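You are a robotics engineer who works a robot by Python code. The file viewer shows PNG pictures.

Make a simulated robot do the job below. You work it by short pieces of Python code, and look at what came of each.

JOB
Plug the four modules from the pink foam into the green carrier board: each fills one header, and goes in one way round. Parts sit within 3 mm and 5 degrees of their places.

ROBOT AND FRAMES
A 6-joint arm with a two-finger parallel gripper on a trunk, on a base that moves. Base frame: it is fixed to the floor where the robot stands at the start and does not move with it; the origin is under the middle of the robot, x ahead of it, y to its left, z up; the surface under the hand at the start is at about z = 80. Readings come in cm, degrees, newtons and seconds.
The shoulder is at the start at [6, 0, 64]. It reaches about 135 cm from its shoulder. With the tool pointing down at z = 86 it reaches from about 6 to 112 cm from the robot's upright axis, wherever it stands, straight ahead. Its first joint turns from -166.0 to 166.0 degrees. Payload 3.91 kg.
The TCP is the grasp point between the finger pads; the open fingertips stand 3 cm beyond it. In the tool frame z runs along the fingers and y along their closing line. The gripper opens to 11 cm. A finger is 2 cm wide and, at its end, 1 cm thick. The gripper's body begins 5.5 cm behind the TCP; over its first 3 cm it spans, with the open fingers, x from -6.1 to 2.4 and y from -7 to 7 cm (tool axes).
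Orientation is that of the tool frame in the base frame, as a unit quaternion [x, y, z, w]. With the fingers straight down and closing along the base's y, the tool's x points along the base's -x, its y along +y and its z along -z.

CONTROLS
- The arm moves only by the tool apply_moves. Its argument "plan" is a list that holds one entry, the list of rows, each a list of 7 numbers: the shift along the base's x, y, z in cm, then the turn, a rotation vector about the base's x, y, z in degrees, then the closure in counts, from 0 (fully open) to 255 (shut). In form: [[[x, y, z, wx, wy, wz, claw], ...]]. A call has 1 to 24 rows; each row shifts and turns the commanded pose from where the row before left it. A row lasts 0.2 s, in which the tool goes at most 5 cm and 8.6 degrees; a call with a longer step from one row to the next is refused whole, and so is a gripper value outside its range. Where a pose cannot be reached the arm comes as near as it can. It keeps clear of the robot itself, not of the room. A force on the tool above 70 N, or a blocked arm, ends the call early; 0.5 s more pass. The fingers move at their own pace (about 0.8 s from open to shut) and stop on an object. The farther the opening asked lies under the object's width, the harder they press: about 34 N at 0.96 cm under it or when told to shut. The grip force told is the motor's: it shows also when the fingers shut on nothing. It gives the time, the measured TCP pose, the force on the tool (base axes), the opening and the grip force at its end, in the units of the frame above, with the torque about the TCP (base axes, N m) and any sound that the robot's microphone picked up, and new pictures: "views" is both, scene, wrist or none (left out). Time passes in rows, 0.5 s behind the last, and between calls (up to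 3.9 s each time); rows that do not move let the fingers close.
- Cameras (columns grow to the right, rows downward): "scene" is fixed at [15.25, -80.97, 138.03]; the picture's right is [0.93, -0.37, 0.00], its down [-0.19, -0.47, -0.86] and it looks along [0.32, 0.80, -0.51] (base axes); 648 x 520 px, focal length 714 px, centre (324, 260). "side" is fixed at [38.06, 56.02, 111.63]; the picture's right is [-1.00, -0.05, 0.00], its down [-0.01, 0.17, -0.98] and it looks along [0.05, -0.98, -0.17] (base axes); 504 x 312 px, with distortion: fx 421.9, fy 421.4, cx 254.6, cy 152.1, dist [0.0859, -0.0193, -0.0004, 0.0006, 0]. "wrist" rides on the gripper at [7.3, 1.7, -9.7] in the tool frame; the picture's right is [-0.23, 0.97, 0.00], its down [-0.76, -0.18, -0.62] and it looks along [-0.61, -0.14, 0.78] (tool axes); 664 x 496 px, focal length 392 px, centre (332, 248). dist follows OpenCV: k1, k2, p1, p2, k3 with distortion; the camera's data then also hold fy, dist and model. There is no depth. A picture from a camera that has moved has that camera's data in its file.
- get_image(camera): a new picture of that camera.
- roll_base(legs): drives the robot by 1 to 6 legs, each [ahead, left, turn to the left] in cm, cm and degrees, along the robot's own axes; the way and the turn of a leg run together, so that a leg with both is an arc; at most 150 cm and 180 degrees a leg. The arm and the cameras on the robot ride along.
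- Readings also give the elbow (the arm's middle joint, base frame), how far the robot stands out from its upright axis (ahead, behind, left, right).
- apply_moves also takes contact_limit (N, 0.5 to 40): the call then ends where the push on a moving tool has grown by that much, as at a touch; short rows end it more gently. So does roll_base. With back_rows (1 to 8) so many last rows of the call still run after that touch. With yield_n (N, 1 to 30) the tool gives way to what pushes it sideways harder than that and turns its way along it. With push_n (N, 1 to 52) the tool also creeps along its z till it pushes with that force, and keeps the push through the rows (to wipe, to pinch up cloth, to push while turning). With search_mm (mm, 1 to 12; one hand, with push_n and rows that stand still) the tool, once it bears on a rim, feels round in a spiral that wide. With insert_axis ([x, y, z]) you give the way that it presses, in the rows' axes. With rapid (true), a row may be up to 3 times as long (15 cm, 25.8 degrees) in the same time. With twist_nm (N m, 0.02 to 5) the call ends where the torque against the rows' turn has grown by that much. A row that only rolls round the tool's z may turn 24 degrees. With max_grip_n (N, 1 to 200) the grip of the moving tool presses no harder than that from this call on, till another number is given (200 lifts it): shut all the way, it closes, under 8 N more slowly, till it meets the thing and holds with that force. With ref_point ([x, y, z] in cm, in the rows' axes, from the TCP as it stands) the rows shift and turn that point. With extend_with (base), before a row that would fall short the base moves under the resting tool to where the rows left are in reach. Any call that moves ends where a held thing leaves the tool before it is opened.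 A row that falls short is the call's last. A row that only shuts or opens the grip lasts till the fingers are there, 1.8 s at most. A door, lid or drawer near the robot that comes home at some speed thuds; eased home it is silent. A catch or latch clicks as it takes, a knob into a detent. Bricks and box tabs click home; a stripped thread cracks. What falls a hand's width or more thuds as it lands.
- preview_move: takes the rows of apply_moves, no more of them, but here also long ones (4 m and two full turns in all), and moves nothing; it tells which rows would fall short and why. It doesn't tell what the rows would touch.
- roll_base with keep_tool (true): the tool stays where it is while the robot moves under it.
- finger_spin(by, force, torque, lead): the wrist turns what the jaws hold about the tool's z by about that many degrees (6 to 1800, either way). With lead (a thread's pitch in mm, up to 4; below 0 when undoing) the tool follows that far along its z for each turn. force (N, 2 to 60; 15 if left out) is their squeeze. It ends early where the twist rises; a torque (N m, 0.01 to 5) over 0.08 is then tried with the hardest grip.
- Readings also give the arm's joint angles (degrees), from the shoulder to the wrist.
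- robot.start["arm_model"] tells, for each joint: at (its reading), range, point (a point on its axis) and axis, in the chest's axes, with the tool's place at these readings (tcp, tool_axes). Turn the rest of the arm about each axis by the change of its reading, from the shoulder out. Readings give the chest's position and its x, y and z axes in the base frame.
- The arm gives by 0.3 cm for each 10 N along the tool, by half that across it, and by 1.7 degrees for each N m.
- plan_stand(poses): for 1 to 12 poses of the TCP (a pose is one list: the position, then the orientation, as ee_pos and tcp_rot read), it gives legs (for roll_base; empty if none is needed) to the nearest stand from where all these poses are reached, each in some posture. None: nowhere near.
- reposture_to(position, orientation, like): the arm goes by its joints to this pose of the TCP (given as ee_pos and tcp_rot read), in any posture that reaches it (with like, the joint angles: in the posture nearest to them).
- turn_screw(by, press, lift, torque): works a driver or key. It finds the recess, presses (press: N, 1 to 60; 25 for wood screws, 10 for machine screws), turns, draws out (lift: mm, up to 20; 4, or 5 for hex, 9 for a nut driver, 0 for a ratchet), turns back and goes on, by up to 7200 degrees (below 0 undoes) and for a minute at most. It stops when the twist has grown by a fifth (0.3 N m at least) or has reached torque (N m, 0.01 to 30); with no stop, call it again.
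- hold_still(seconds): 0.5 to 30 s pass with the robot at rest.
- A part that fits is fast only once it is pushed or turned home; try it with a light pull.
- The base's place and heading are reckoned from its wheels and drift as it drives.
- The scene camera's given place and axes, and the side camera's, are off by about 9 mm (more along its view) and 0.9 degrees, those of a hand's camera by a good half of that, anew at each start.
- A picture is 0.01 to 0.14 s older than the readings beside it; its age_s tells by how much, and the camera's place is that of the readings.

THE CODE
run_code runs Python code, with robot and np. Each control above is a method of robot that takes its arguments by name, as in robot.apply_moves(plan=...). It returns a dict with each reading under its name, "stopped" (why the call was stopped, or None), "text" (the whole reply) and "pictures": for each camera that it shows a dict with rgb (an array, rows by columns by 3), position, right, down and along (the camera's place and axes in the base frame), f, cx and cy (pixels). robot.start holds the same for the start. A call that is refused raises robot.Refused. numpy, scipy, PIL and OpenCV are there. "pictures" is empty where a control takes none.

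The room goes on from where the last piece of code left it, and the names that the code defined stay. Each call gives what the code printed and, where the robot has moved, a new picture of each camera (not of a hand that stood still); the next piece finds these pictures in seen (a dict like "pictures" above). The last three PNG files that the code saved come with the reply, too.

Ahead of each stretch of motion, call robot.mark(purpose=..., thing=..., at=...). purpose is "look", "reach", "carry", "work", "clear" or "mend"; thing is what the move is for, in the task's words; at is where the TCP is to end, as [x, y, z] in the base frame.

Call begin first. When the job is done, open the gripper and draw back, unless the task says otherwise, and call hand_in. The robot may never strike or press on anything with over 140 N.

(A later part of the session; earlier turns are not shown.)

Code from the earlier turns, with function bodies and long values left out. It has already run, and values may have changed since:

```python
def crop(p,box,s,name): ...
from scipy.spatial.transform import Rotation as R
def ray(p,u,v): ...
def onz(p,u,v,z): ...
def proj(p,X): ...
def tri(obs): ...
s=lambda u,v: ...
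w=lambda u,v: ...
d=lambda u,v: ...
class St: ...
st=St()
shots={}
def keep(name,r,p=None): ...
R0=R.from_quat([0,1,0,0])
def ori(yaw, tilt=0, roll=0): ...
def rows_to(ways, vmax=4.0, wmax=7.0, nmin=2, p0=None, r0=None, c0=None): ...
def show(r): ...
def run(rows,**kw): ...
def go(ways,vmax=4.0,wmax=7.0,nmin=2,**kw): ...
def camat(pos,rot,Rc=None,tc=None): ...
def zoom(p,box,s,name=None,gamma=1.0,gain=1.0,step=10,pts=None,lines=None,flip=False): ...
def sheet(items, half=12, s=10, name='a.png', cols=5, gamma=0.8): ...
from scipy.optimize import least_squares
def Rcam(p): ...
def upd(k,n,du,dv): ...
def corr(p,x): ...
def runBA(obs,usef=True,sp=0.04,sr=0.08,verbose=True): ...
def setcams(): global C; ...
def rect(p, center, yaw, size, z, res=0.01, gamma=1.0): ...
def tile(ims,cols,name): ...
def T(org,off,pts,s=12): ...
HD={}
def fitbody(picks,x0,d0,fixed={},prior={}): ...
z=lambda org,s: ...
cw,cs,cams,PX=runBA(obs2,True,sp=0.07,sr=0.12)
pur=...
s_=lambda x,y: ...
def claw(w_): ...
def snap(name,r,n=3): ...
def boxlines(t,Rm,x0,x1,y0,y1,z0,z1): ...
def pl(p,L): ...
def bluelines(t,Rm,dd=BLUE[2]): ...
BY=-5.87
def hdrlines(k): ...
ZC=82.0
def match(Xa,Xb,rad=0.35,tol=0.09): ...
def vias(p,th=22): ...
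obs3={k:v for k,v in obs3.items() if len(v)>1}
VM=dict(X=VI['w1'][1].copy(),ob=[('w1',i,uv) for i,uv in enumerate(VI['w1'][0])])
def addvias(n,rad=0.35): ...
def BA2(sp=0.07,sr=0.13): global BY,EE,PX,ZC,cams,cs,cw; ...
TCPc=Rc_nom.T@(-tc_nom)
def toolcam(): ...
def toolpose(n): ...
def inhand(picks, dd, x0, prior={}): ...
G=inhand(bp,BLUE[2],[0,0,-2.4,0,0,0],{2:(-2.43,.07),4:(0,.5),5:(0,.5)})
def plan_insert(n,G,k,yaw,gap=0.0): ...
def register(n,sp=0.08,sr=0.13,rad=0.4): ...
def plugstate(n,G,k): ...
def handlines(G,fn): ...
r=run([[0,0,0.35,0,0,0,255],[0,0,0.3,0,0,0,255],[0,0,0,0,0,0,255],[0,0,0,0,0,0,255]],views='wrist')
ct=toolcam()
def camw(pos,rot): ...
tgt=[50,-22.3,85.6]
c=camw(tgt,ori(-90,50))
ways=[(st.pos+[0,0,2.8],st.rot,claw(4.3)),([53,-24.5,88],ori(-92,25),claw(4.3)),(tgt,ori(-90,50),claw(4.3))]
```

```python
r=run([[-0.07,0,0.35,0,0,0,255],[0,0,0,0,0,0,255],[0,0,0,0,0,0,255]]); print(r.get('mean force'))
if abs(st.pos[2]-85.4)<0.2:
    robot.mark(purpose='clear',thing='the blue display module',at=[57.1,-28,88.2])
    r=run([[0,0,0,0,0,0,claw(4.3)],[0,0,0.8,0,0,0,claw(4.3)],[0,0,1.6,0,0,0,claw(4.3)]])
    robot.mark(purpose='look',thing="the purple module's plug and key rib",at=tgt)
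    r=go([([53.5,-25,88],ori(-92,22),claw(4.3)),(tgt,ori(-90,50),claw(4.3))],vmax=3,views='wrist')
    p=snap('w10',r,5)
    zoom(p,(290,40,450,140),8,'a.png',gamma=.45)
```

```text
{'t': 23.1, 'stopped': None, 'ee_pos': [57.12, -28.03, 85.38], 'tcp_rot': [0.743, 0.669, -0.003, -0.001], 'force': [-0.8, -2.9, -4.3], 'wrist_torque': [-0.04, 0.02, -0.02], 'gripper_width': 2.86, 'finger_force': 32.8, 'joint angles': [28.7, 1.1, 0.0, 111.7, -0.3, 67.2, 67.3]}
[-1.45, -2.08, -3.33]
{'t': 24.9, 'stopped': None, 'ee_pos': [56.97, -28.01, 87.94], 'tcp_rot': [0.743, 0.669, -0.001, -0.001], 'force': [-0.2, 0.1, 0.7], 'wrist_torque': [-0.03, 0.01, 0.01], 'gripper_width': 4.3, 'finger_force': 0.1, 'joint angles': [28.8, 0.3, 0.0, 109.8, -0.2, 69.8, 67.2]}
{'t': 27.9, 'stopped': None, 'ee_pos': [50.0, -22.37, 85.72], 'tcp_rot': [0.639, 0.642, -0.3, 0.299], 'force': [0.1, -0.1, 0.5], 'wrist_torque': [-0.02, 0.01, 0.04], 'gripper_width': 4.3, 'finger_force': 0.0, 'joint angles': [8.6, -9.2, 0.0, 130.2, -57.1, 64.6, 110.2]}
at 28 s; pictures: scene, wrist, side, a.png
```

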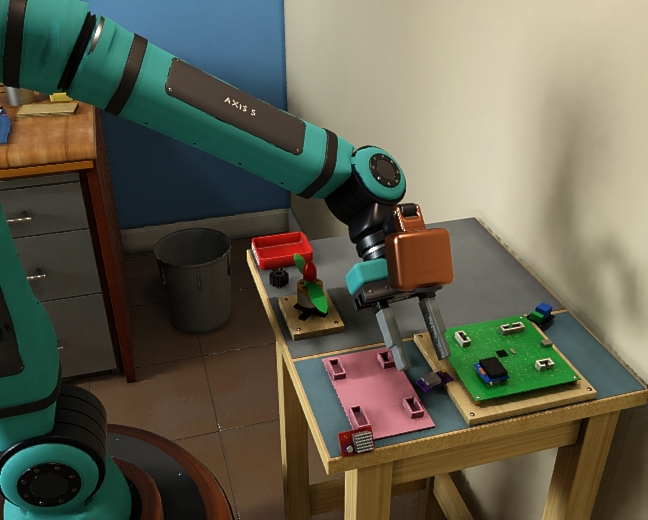

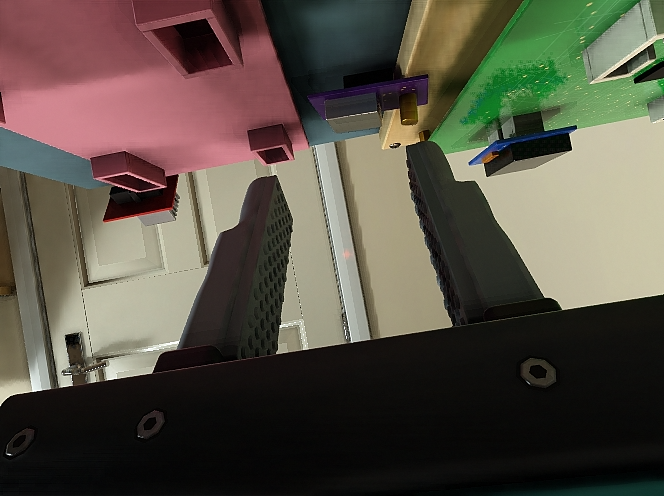

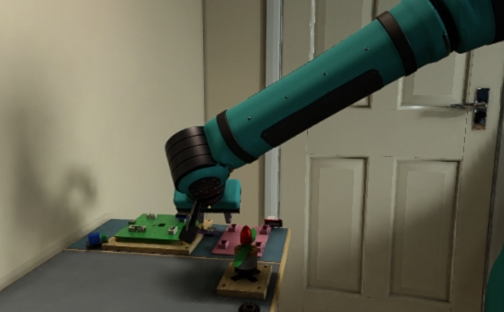

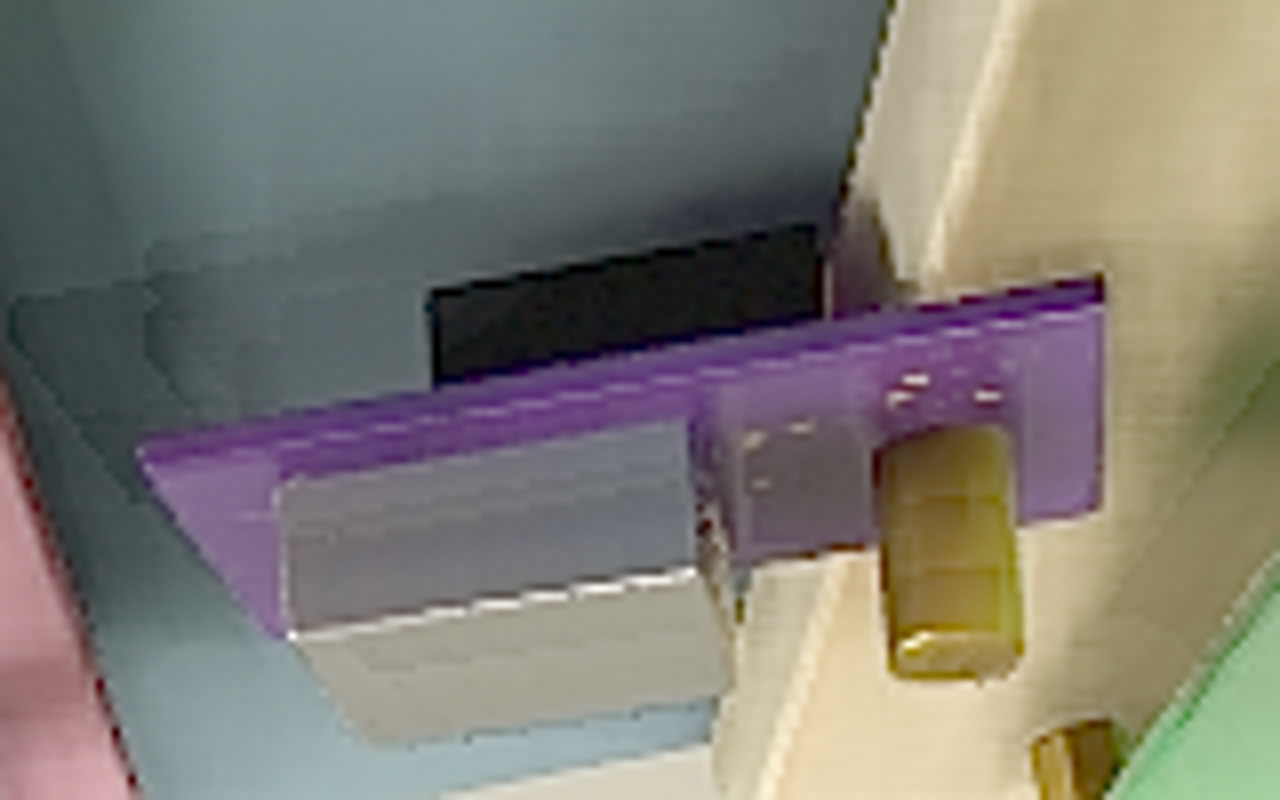

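```python
a=z((290,40),8)
pur2=[x for x in pur if 'l/2' not in x[1]]+[('w10','(-L/2,W/2,0)',a(140,468)),('w10','(L/2,W/2,0)',a(1105,304)),('w10','(L/2,W/2,-.16)',a(1103,270)),('w10','(-L/2,W/2,-.16)',a(135,442)),('w10','(L/2,-W/2,0)',a(1100,514)),('w10','(s0,sw/2,sh)',a(290,636)),('w10','(s1,sw/2,sh)',a(699,570)),('w10','(s0,-sw/2,sh)',a(368,746)),('w10','(s1,-sw/2,sh)',a(738,692)),('w10','(px-l/2,.29,-h)',a(426,292)),('w10','(px+l/2,.29,-h)',a(818,222)),('w6','(ax,0,ah)',(206.4,110.6))]
PUR=fitbody(pur2,[51,-24.5,81,7,-8,0],dict(L=3.8,W=2.0,s0=-1.3,s1=.4,sw=1.5,sh=.6,ax=1.3,ah=.9,l=1.5,px=0,h=.94))
def purlines(t,Rm,plug=False,rib=0):
    dd=PUR[2]; L_=boxlines(t,Rm,-dd['L']/2,dd['L']/2,-dd['W']/2,dd['W']/2,-.16,0)+boxlines(t,Rm,dd['s0'],dd['s1'],-dd['sw']/2,dd['sw']/2,0,dd['sh'])
    if plug: L_+=boxlines(t,Rm,-dd['l']/2,dd['l']/2,-.29,.29,-.94,-.16)
    if rib: L_+=boxlines(t,Rm,-.15,.15,rib*.29,rib*.47,-.94,-.16)
    return L_
p=C['w10']
tile([zoom(p,(330,58,410,100),14,gamma=.4,lines=pl(p,purlines(*PUR[:2],True,1))),zoom(p,(330,58,410,100),14,gamma=.7,gain=7)],1,'a.png')
zoom(C['w6'],(125,55,255,165),8,'b.png',gamma=.7,lines=pl(C['w6'],purlines(*PUR[:2])))
zoom(p,(460,100,590,185),9,'c.png',gamma=.5)
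```

```text
pos [ 51.463 -24.857  80.99 ] ypr [ 4.959 -6.237 -1.01 ] {'L': np.float64(3.999), 'W': np.float64(2.194), 's0': np.float64(-1.472), 's1': np.float64(0.292), 'sw': np.float64(1.606), 'sh': np.float64(0.69), 'ax': np.float64(1.283), 'ah': np.float64(0.886), 'l': np.float64(1.725), 'px': np.float64(0.018), 'h': np.float64(0.908)}
resid [('w2', '(-L/2,W/2,0)', [-0.5, 1.2]), ('w2', '(L/2,W/2,0)', [0.0, 1.2]), ('w2', '(s0,-sw/2,sh)', [0.0, 1.1]), ('w2', '(s0,sw/2,sh)', [-0.4, 1.3]), ('w3', '(-L/2,-W/2,0)', [0.1, 0.8]), ('w3', '(-L/2,W/2,0)', [-0.2, 1.9]), ('w3', '(L/2,W/2,0)', [0.6, 1.5]), ('w3', '(s0,-sw/2,sh)', [0.1, 1.9]), ('w3', '(s0,sw/2,sh)', [0.1, 1.6]), ('s0', '(s0,sw/2,sh)', [0.0, -1.0]), ('w10', '(-L/2,W/2,-.16)', [-0.0, -1.6])]
at 28 s; pictures: a.png, b.png, c.png
```

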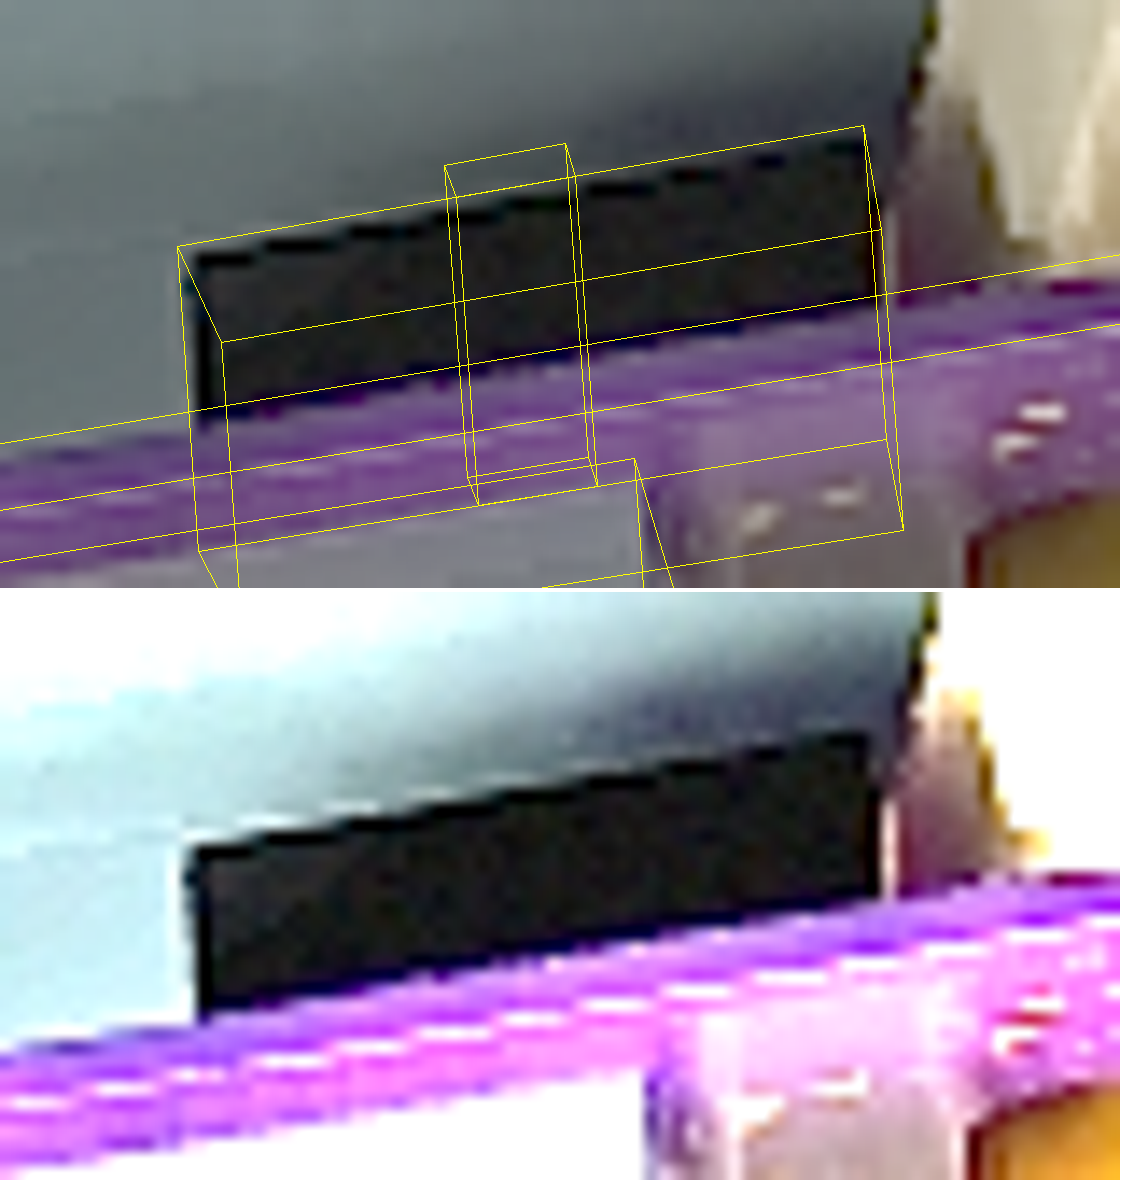

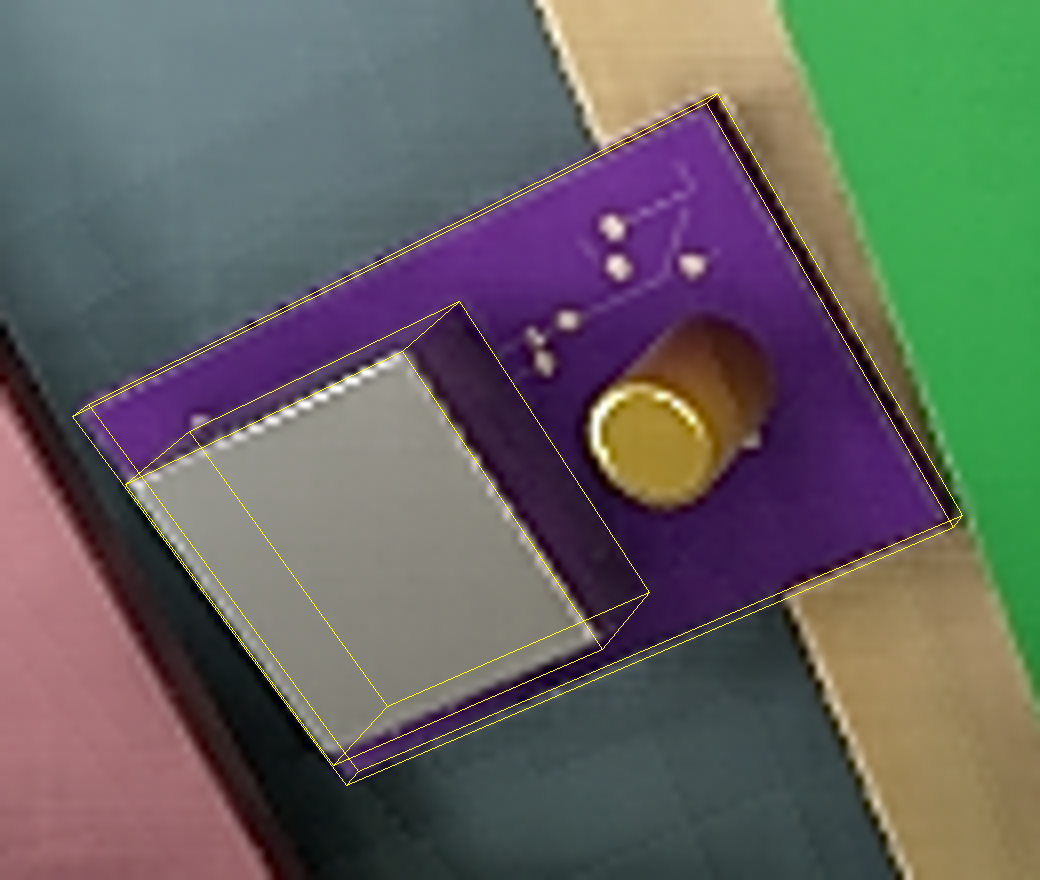

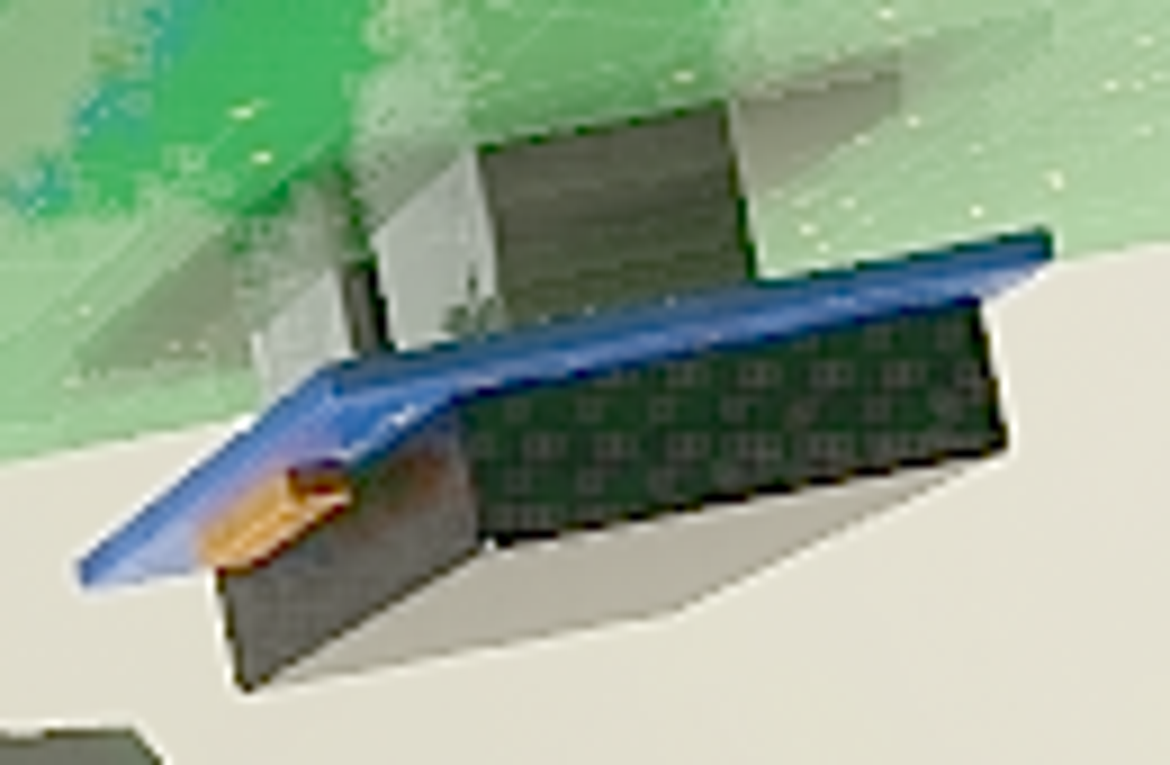

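```python
a=z((125,55),8)
pur3=[x for x in pur if 'l/2' not in x[1]]+[('w6',e,a(*uv)) for e,uv in [('(L/2,W/2,0)',(706,104)),('(L/2,W/2,-.16)',(717,95)),('(L/2,-W/2,0)',(950,526)),('(L/2,-W/2,-.16)',(961,517)),('(-L/2,W/2,0)',(75,418)),('(s0,sw/2,sh)',(127,486)),('(s1,sw/2,sh)',(403,352)),('(s1,-sw/2,sh)',(602,647)),('(s0,-sw/2,sh)',(335,763)),('(s1,sw/2,0)',(460,303))]]+[('w6','(ax,0,ah)',(206.4,110.6))]
PUR=fitbody(pur3,[51,-24.5,81,7,-8,0],dict(L=3.8,W=2.0,s0=-1.3,s1=.4,sw=1.5,sh=.6,ax=1.3,ah=.9),fixed=dict(l=1.72))
t,Rm,dd=PUR
gr=Rm*ori(180); gp=t+Rm.apply([-0.65,0,2.5])
print('grasp',gp,'fingertip corners',[ (gp+gr.apply([x,y,3])).round(2).tolist() for x in (-1,1) for y in (-2.6,2.6)])
# edge of the wooden base
Cb=C['w6']; print([onz(Cb,*a(*uv),80.87) for uv in [(540,0),(790,600),(910,880)]])
hov=gp+Rm.apply([0,0,3.0])
ways=[([50.3,-23.3,87.3],ori(-120,25),claw(3.9)),(hov,gr,claw(3.5))]
rows=rows_to(ways,vmax=3); pv=robot.preview_move(plan=[rows])['text']; print(len(rows),pv)
if 'every row' in pv:
    robot.mark(purpose='reach',thing='the purple radio module',at=gp.tolist())
    r=run(rows,views='wrist'); p=snap('w11',r)
    zoom(p,(230,60,450,240),5.5,'a.png',gamma=.7,lines=pl(p,purlines(*PUR[:2])))
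```

```text
pos [ 51.452 -24.864  80.935] ypr [ 5.035 -6.473 -1.508] {'L': np.float64(3.977), 'W': np.float64(2.195), 's0': np.float64(-1.49), 's1': np.float64(0.286), 'sw': np.float64(1.598), 'sh': np.float64(0.681), 'ax': np.float64(1.304), 'ah': np.float64(0.937), 'l': 1.72}
resid [('w3', '(-L/2,W/2,0)', [-0.5, 0.9]), ('w3', '(s0,-sw/2,sh)', [-0.1, 0.9])]
grasp [ 50.522 -24.88   83.345] fingertip corners [[49.66, -22.43, 80.18], [50.1, -27.61, 80.32], [51.64, -22.25, 80.41], [52.08, -27.43, 80.55]]
[array([ 52.734, -22.986,  80.87 ]), array([ 52.425, -25.952,  80.87 ]), array([ 52.27 , -27.611,  80.87 ])]
17 every row is in reach
{'t': 31.9, 'stopped': None, 'ee_pos': [50.29, -24.85, 86.42], 'tcp_rot': [0.998, 0.04, 0.054, 0.01], 'force': [-0.8, -0.1, 0.1], 'wrist_torque': [-0.02, 0.02, -0.01], 'gripper_width': 3.47, 'finger_force': 0.1, 'joint angles': [30.3, -8.3, 0.0, 120.6, 2.7, 61.8, 143.9]}
at 32 s; pictures: scene, wrist, side, a.png
```

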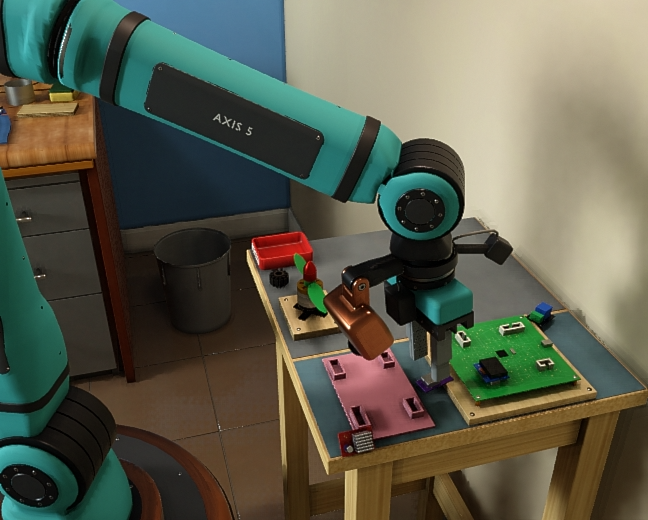

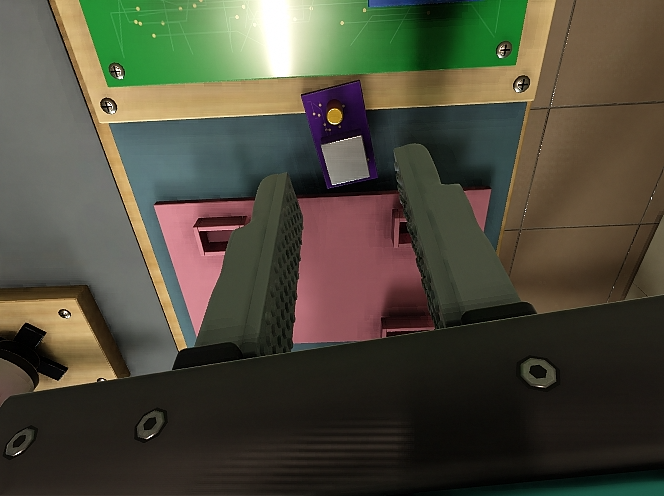

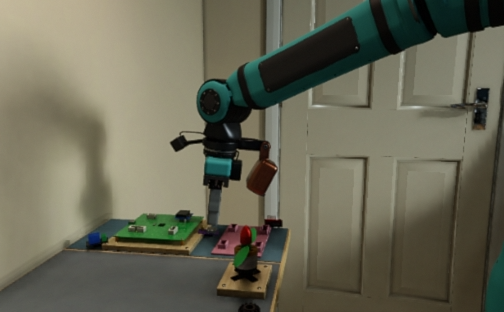

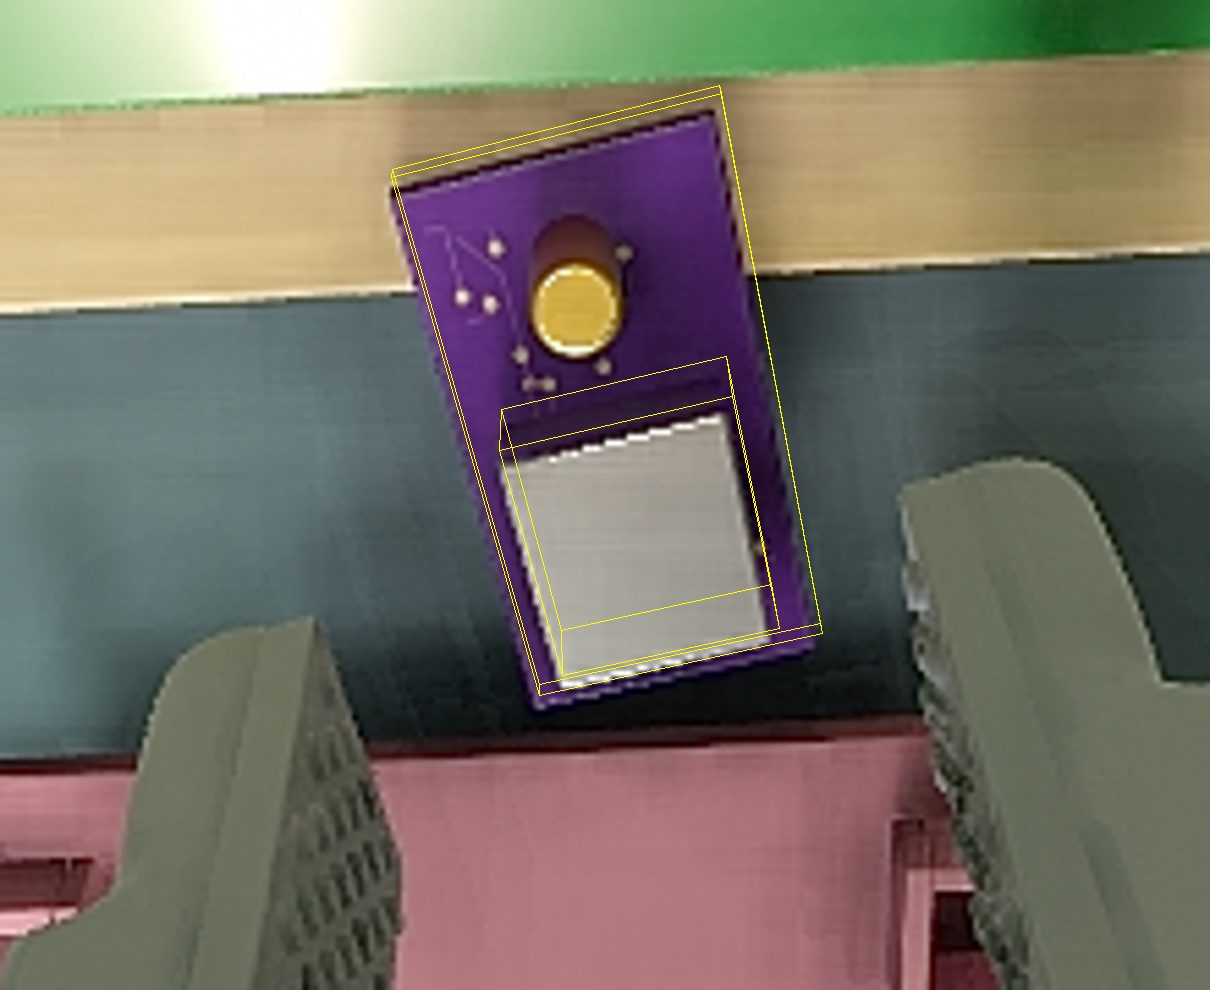

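```python
a=z((230,60),5.5); p=C['w11']
it=[('cs_np',p,117,71.5),('ws_np',p,109,105.5),('cs_nn',p,504,49.5),('ws_nn',p,521.5,83.5),('ps2',p,65.5,314),('foam_fp',p,155,204),('foam_fn',p,491.5,189.5),
('p(L/2,W/2,0)',p,*a(390,197)),('p(L/2,-W/2,0)',p,*a(716,115)),('p(-L/2,-W/2,0)',p,*a(816,649)),('p(-L/2,W/2,0)',p,*a(536,712)),('p(s1,sw/2,sh)',p,*a(500,467)),('p(s1,-sw/2,sh)',p,*a(725,413)),('p(s0,-sw/2,sh)',p,*a(771,643)),('p(s0,sw/2,sh)',p,*a(561,692)),('p(ax,0,ah)',p,*a(577,310))]
sheet(it,12,9,'a.png',6,gamma=.6)
```

```text
at 32 s; pictures: a.png
```

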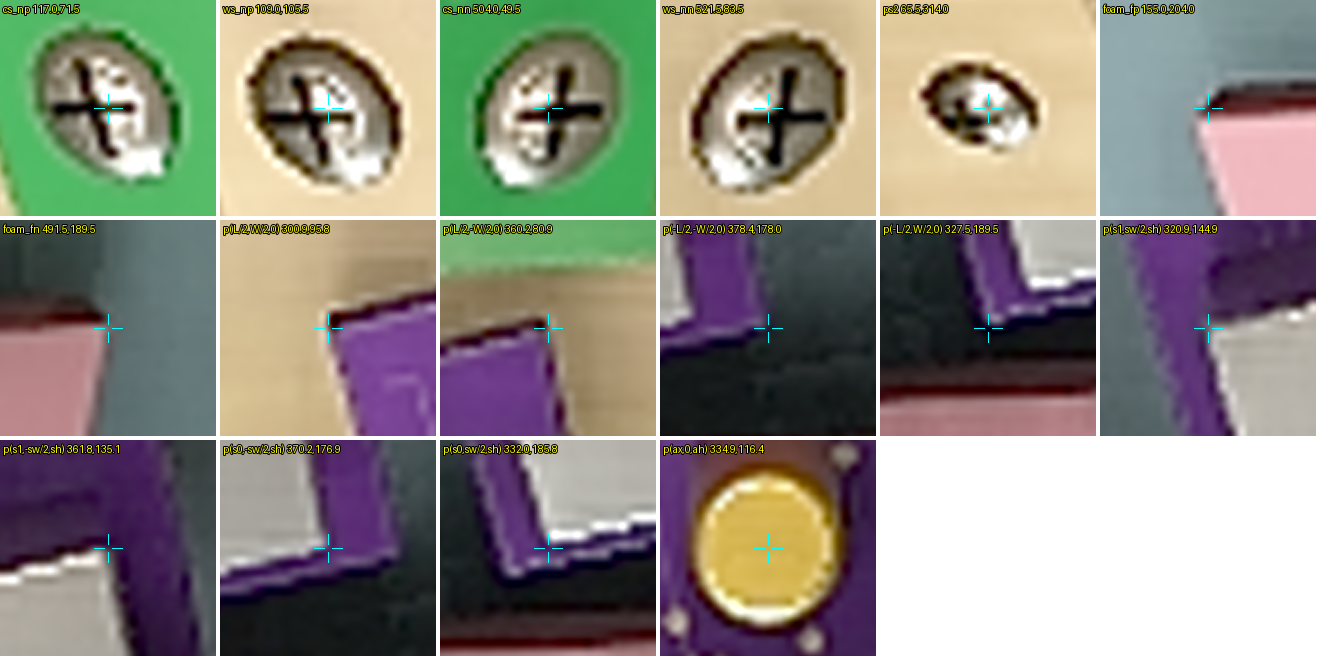

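```python
adj=[(-.2,-.2),(-.4,.2),(0,0),(-.1,.3),(-.8,-.4),(-1.4,1.3),(-.1,-.7),(-.1,.1),(0,.1),(-.3,0),(-.2,.1),(0,0),(0,0),(0,.1),(0,0),(-.1,.3)]
for (k,_,u,v),(du,dv) in zip(it,adj):
    obs3.setdefault(k,{})['w11']=(u+du,v+dv)
    if k[:2]=='p(': pur3.append(('w11',k[1:],(u+du,v+dv)))
for n,e,uv in pur3: obs3.setdefault('p'+e,{})[n]=uv
obs3={k:v for k,v in obs3.items() if len(v)>1}
addvias('w7'); 
BA2()
PUR=fitbody(pur3,[51,-24.5,81,7,-8,0],dict(L=3.8,W=2.0,s0=-1.3,s1=.4,sw=1.5,sh=.6,ax=1.3,ah=.9),fixed=dict(l=1.72))
t,Rm,dd=PUR
gr=Rm*ori(180); gp=t+Rm.apply([-0.68,0,2.52])
tp,tr=toolpose('w11'); print('tool',tp,'read',st.pos,'grasp',gp,'dp',gp-tp,'dR',np.degrees((gr*tr.inv()).as_rotvec()))
```

```text
w7 matched 93 of 108 [-0.011  0.024]
cw [-0.482  0.063  0.905 -0.143  0.005  0.43 ] fg [0.975 5.577 3.048] 
rms {'w0': 0.61, 'w1': 0.56, 'w11': 0.47, 'w2': 0.65, 'w3': 0.4, 'w6': 0.41, 'w7': 0.25, 's0': 0.68}
w0 [ 0.044  0.006  0.002 -0.057  0.083 -0.015]
w1 [ 0.001 -0.021 -0.088  0.084  0.004  0.072]
w11 [ 0.028 -0.044 -0.064 -0.052 -0.014 -0.   ]
w2 [-0.006  0.009  0.037  0.025 -0.013  0.04 ]
w3 [-0.13   0.039  0.03  -0.035  0.036 -0.098]
w6 [-0.042 -0.044  0.017  0.06  -0.034  0.073]
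w7 [-0.048 -0.06  -0.004  0.001 -0.078 -0.005]
nn [ 57.016 -28.016  82.064  -5.958   1.094   2.624   0.823]
np [ 57.571 -20.836  82.064  -5.958   1.094   2.238   0.823]
fn [ 63.934 -28.952  82.064  -5.958   1.833   1.094   0.823]
fp [ 64.536 -21.378  82.064  -5.958   3.027   1.094   0.823]
pos [ 51.416 -24.853  80.935] ypr [ 4.961 -6.199 -1.377] {'L': np.float64(3.982), 'W': np.float64(2.195), 's0': np.float64(-1.492), 's1': np.float64(0.289), 'sw': np.float64(1.587), 'sh': np.float64(0.673), 'ax': np.float64(1.299), 'ah': np.float64(0.938), 'l': 1.72}
resid []
tool [ 50.191 -24.745  86.335] read [ 50.29 -24.85  86.42] grasp [ 50.466 -24.875  83.366] dp [ 0.275 -0.13  -2.969] dR [ 0.005 -0.093  0.132]
at 32 s; pictures: none, as the robot has not moved
```

```python
def rel(dp,dR=None,c=None):
    return (st.pos+dp,(st.rot if dR is None else dR*st.rot),st.claw if c is None else c)
dp=gp-tp; dR=gr*tr.inv(); n_=Rm.apply([0,0,1])
r=go([rel(dp+1.6*n_,dR,claw(3.3)),rel(dp,dR,claw(3.1))],vmax=1.0,contact_limit=5)
if not r['stopped']:
    r=run([[0,0,0,0,0,0,claw(2.45)],[0,0,0,0,0,0,claw(1.8)],[0,0,0,0,0,0,255]],views='wrist')
    p=snap('w12',r)
    zoom(p,(240,90,460,270),5.5,'a.png',gamma=.7,lines=pl(p,purlines(*PUR[:2])))
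```

```text
{'t': 33.8, 'stopped': None, 'ee_pos': [50.51, -24.99, 83.45], 'tcp_rot': [0.998, 0.041, 0.055, 0.01], 'force': [0.3, -0.4, -0.1], 'wrist_torque': [0.0, 0.01, 0.03], 'gripper_width': 3.11, 'finger_force': 0.1, 'joint angles': [30.3, -7.1, 0.0, 122.6, 2.9, 58.5, 143.6]}
{'t': 34.9, 'stopped': None, 'ee_pos': [50.49, -24.94, 83.41], 'tcp_rot': [0.997, 0.041, 0.057, 0.011], 'force': [-0.3, 0.3, 1.2], 'wrist_torque': [0.04, -0.05, 0.04], 'gripper_width': 2.06, 'finger_force': 33.4, 'joint angles': [30.3, -7.2, 0.0, 122.8, 3.0, 58.1, 143.5]}
at 35 s; pictures: scene, wrist, side, a.png
```

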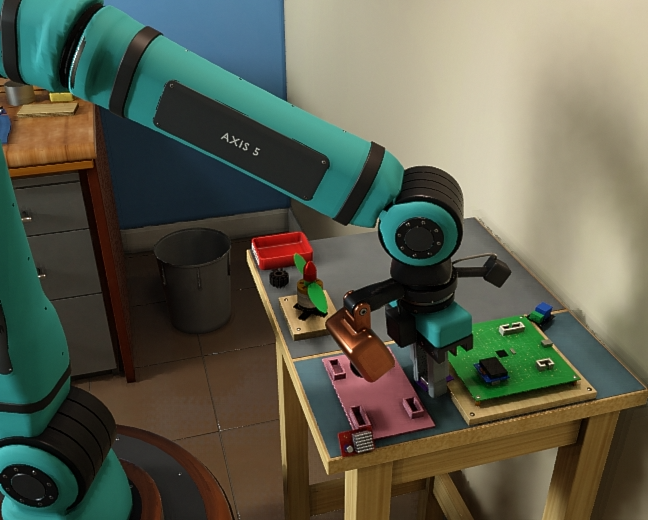

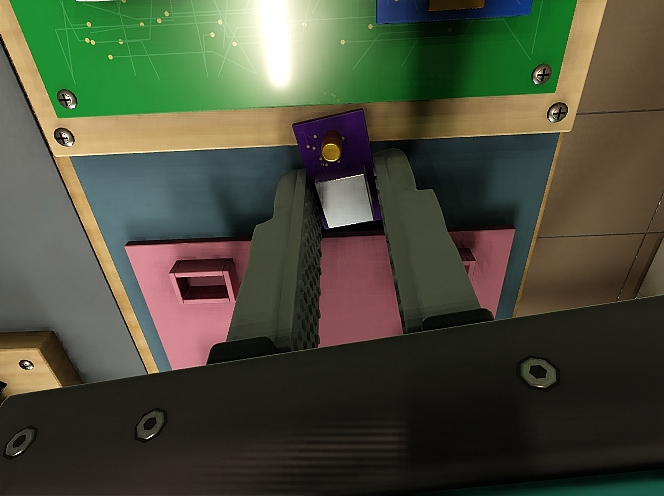

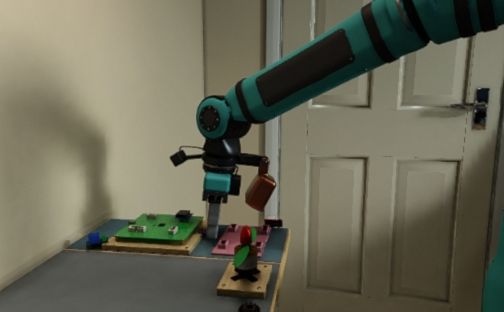

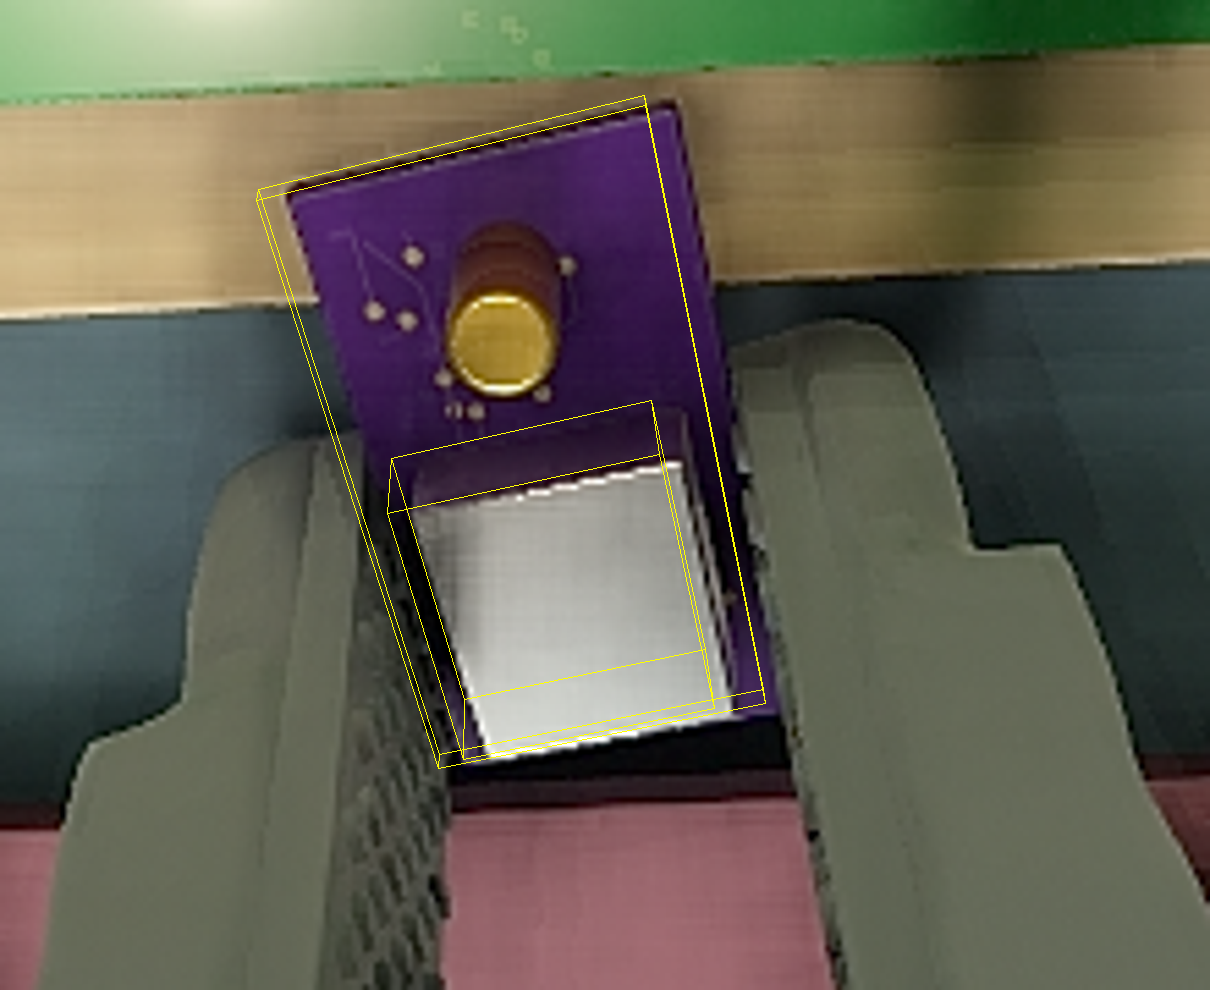

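```python
a=z((240,90),5.5)
pp=[(e,a(*uv)) for e,uv in [('(L/2,W/2,0)',(286,198)),('(L/2,-W/2,0)',(678,109)),('(s1,sw/2,sh)',(412,517)),('(s1,-sw/2,sh)',(683,460)),('(s0,-sw/2,sh)',(735,715)),('(s0,sw/2,sh)',(487,764)),('(ax,0,ah)',(501,345))]]
G=inhand(pp,PUR[2],[-.68,0,-2.5,180,0,0],{2:(-2.52,.07),4:(0,.7),5:(0,.5)})
def tool_for(G,k,yaw,gap):
    Rm_=R.from_euler('z',yaw,degrees=True); tr_=Rm_*G[1].inv()
    return np.array([HD[k][0],HD[k][1],ZC+HD[k][6]+gap])-tr_.apply(G[0]+G[1].apply([0,0,-.94])),tr_
hp_,hr_=tool_for(G,'np',BY+90,1.3); print(hp_,(hr_*R0.inv()).as_euler('ZYX',degrees=True))
robot.mark(purpose='carry',thing='the purple radio module',at=(hp_-[0,0,2.1]).tolist())
ways=[(st.pos+[-0.25,0,2.4],st.rot,255),([51.2,-24.3,88.0],ori(-165,3),255),([56.2,-22.1,88.3],ori(-108),255),(hp_,hr_,255)]
rows=rows_to(ways,vmax=2.5); pv=robot.preview_move(plan=[rows])['text']; print(len(rows),pv)
if 'every row' in pv:
    r=run(rows,views='wrist'); p=snap('w13',r); register('w13'); plugstate('w13',G,'np')
    zoom(C['w13'],(240,80,460,260),5.5,'a.png',gamma=.6,lines=handlines(G,purlines)+pl(C['w13'],hdrlines('np')))
```

```text
in hand [ -0.672  -0.029  -2.52  179.511   0.414  -0.378] sd [0.022 0.01  0.037 0.307 0.498 0.611] max px 0.9617904854909511
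[ 57.551 -21.528  87.642] [-95.472   0.418  -0.374]
15 every row is in reach
{'t': 38.5, 'stopped': None, 'ee_pos': [57.45, -21.61, 87.6], 'tcp_rot': [0.739, 0.673, 0.001, -0.007], 'force': [-0.6, -0.4, 0.5], 'wrist_torque': [0.0, 0.02, 0.03], 'gripper_width': 2.06, 'finger_force': 33.4, 'joint angles': [22.9, -1.5, 0.0, 112.3, 0.4, 69.8, 72.3]}
w13 matched 70 rms px 0.28043627448771663 e [ 0.04   0.02   0.064 -0.302 -0.045  0.044]
plug - header top [-0.053  0.001  1.189] ypr [84.171  0.18   0.315] tool [ 57.52  -21.518  87.533]
at 38 s; pictures: scene, wrist, side, a.png
```

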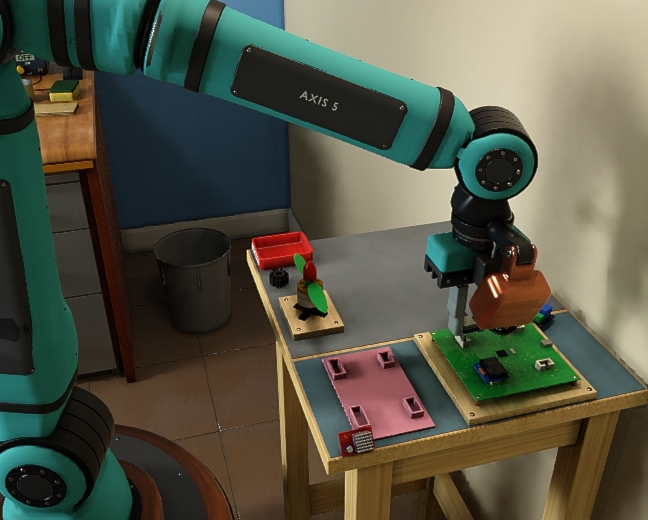

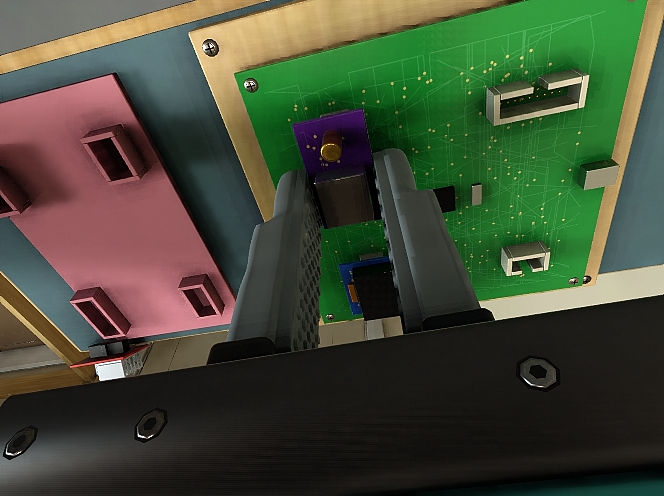

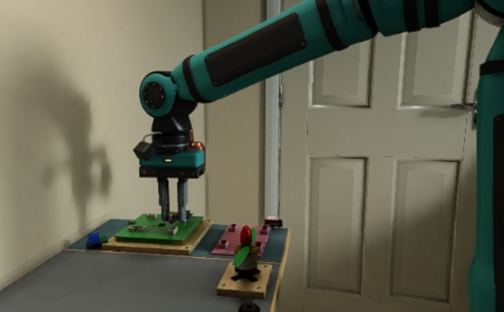

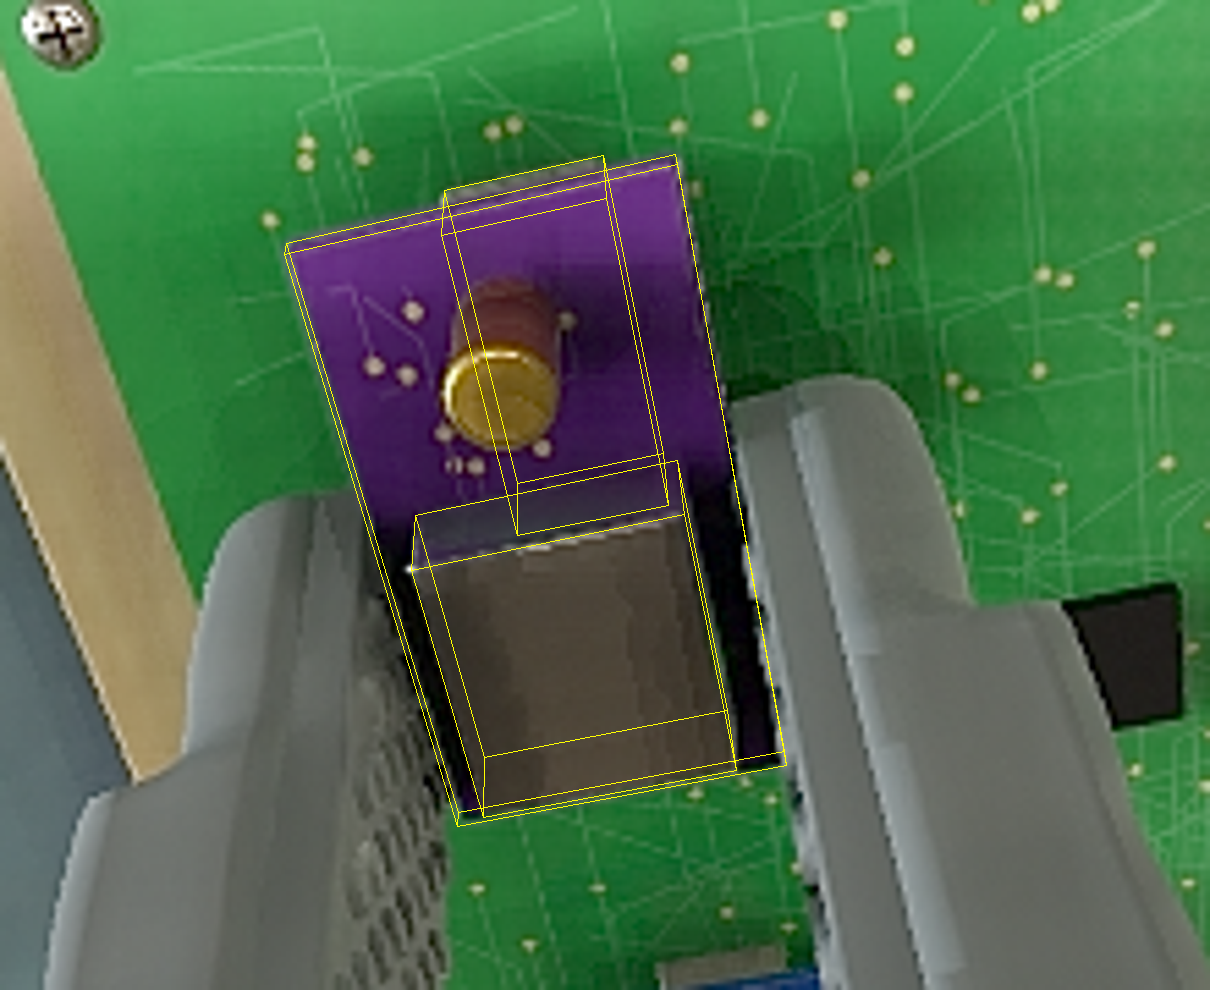

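```python
dp,dw=plan_insert('w13',G,'np',BY+90); dw[:2]=0; dp[:2]=[0.05,0.0]
z_rim=st.pos[2]+dp[2]
rows=[[dp[0],dp[1],-0.45,*dw,255],[0,0,dp[2]+0.7,0,0,0,255]]+[[0,0,-0.15,0,0,0,255]]*4
r=run([[float(a) for a in x] for x in rows],contact_limit=6,views='wrist'); print('depth',z_rim-st.pos[2])
p=snap('w14',r); register('w14'); plugstate('w14',G,'np')
zoom(C['w14'],(240,80,460,260),5.5,'a.png',gamma=.6,lines=handlines(G,purlines)+pl(C['w14'],hdrlines('np')))
```

```text
plug [ 57.518 -20.835  84.076] [84.171  0.18   0.315] dp [ 0.032 -0.01  -1.191] dR [ 0.147 -0.332 -0.128]
{'t': 40.0, 'stopped': None, 'ee_pos': [57.45, -21.55, 86.28], 'tcp_rot': [0.739, 0.673, 0.0, -0.007], 'force': [-2.4, -1.7, 4.4], 'wrist_torque': [0.06, 0.04, 0.02], 'gripper_width': 2.06, 'finger_force': 33.5, 'joint angles': [22.9, -1.1, 0.0, 113.3, 0.3, 68.4, 72.4]}
depth 0.12895713638621942
w14 matched 69 rms px 0.28807493238612053 e [-0.159  0.067 -0.077 -0.379 -0.089 -0.024]
plug - header top [-0.072  0.007 -0.137] ypr [84.211  0.277  0.326] tool [ 57.503 -21.506  86.207]
at 40 s; pictures: scene, wrist, side, a.png
```

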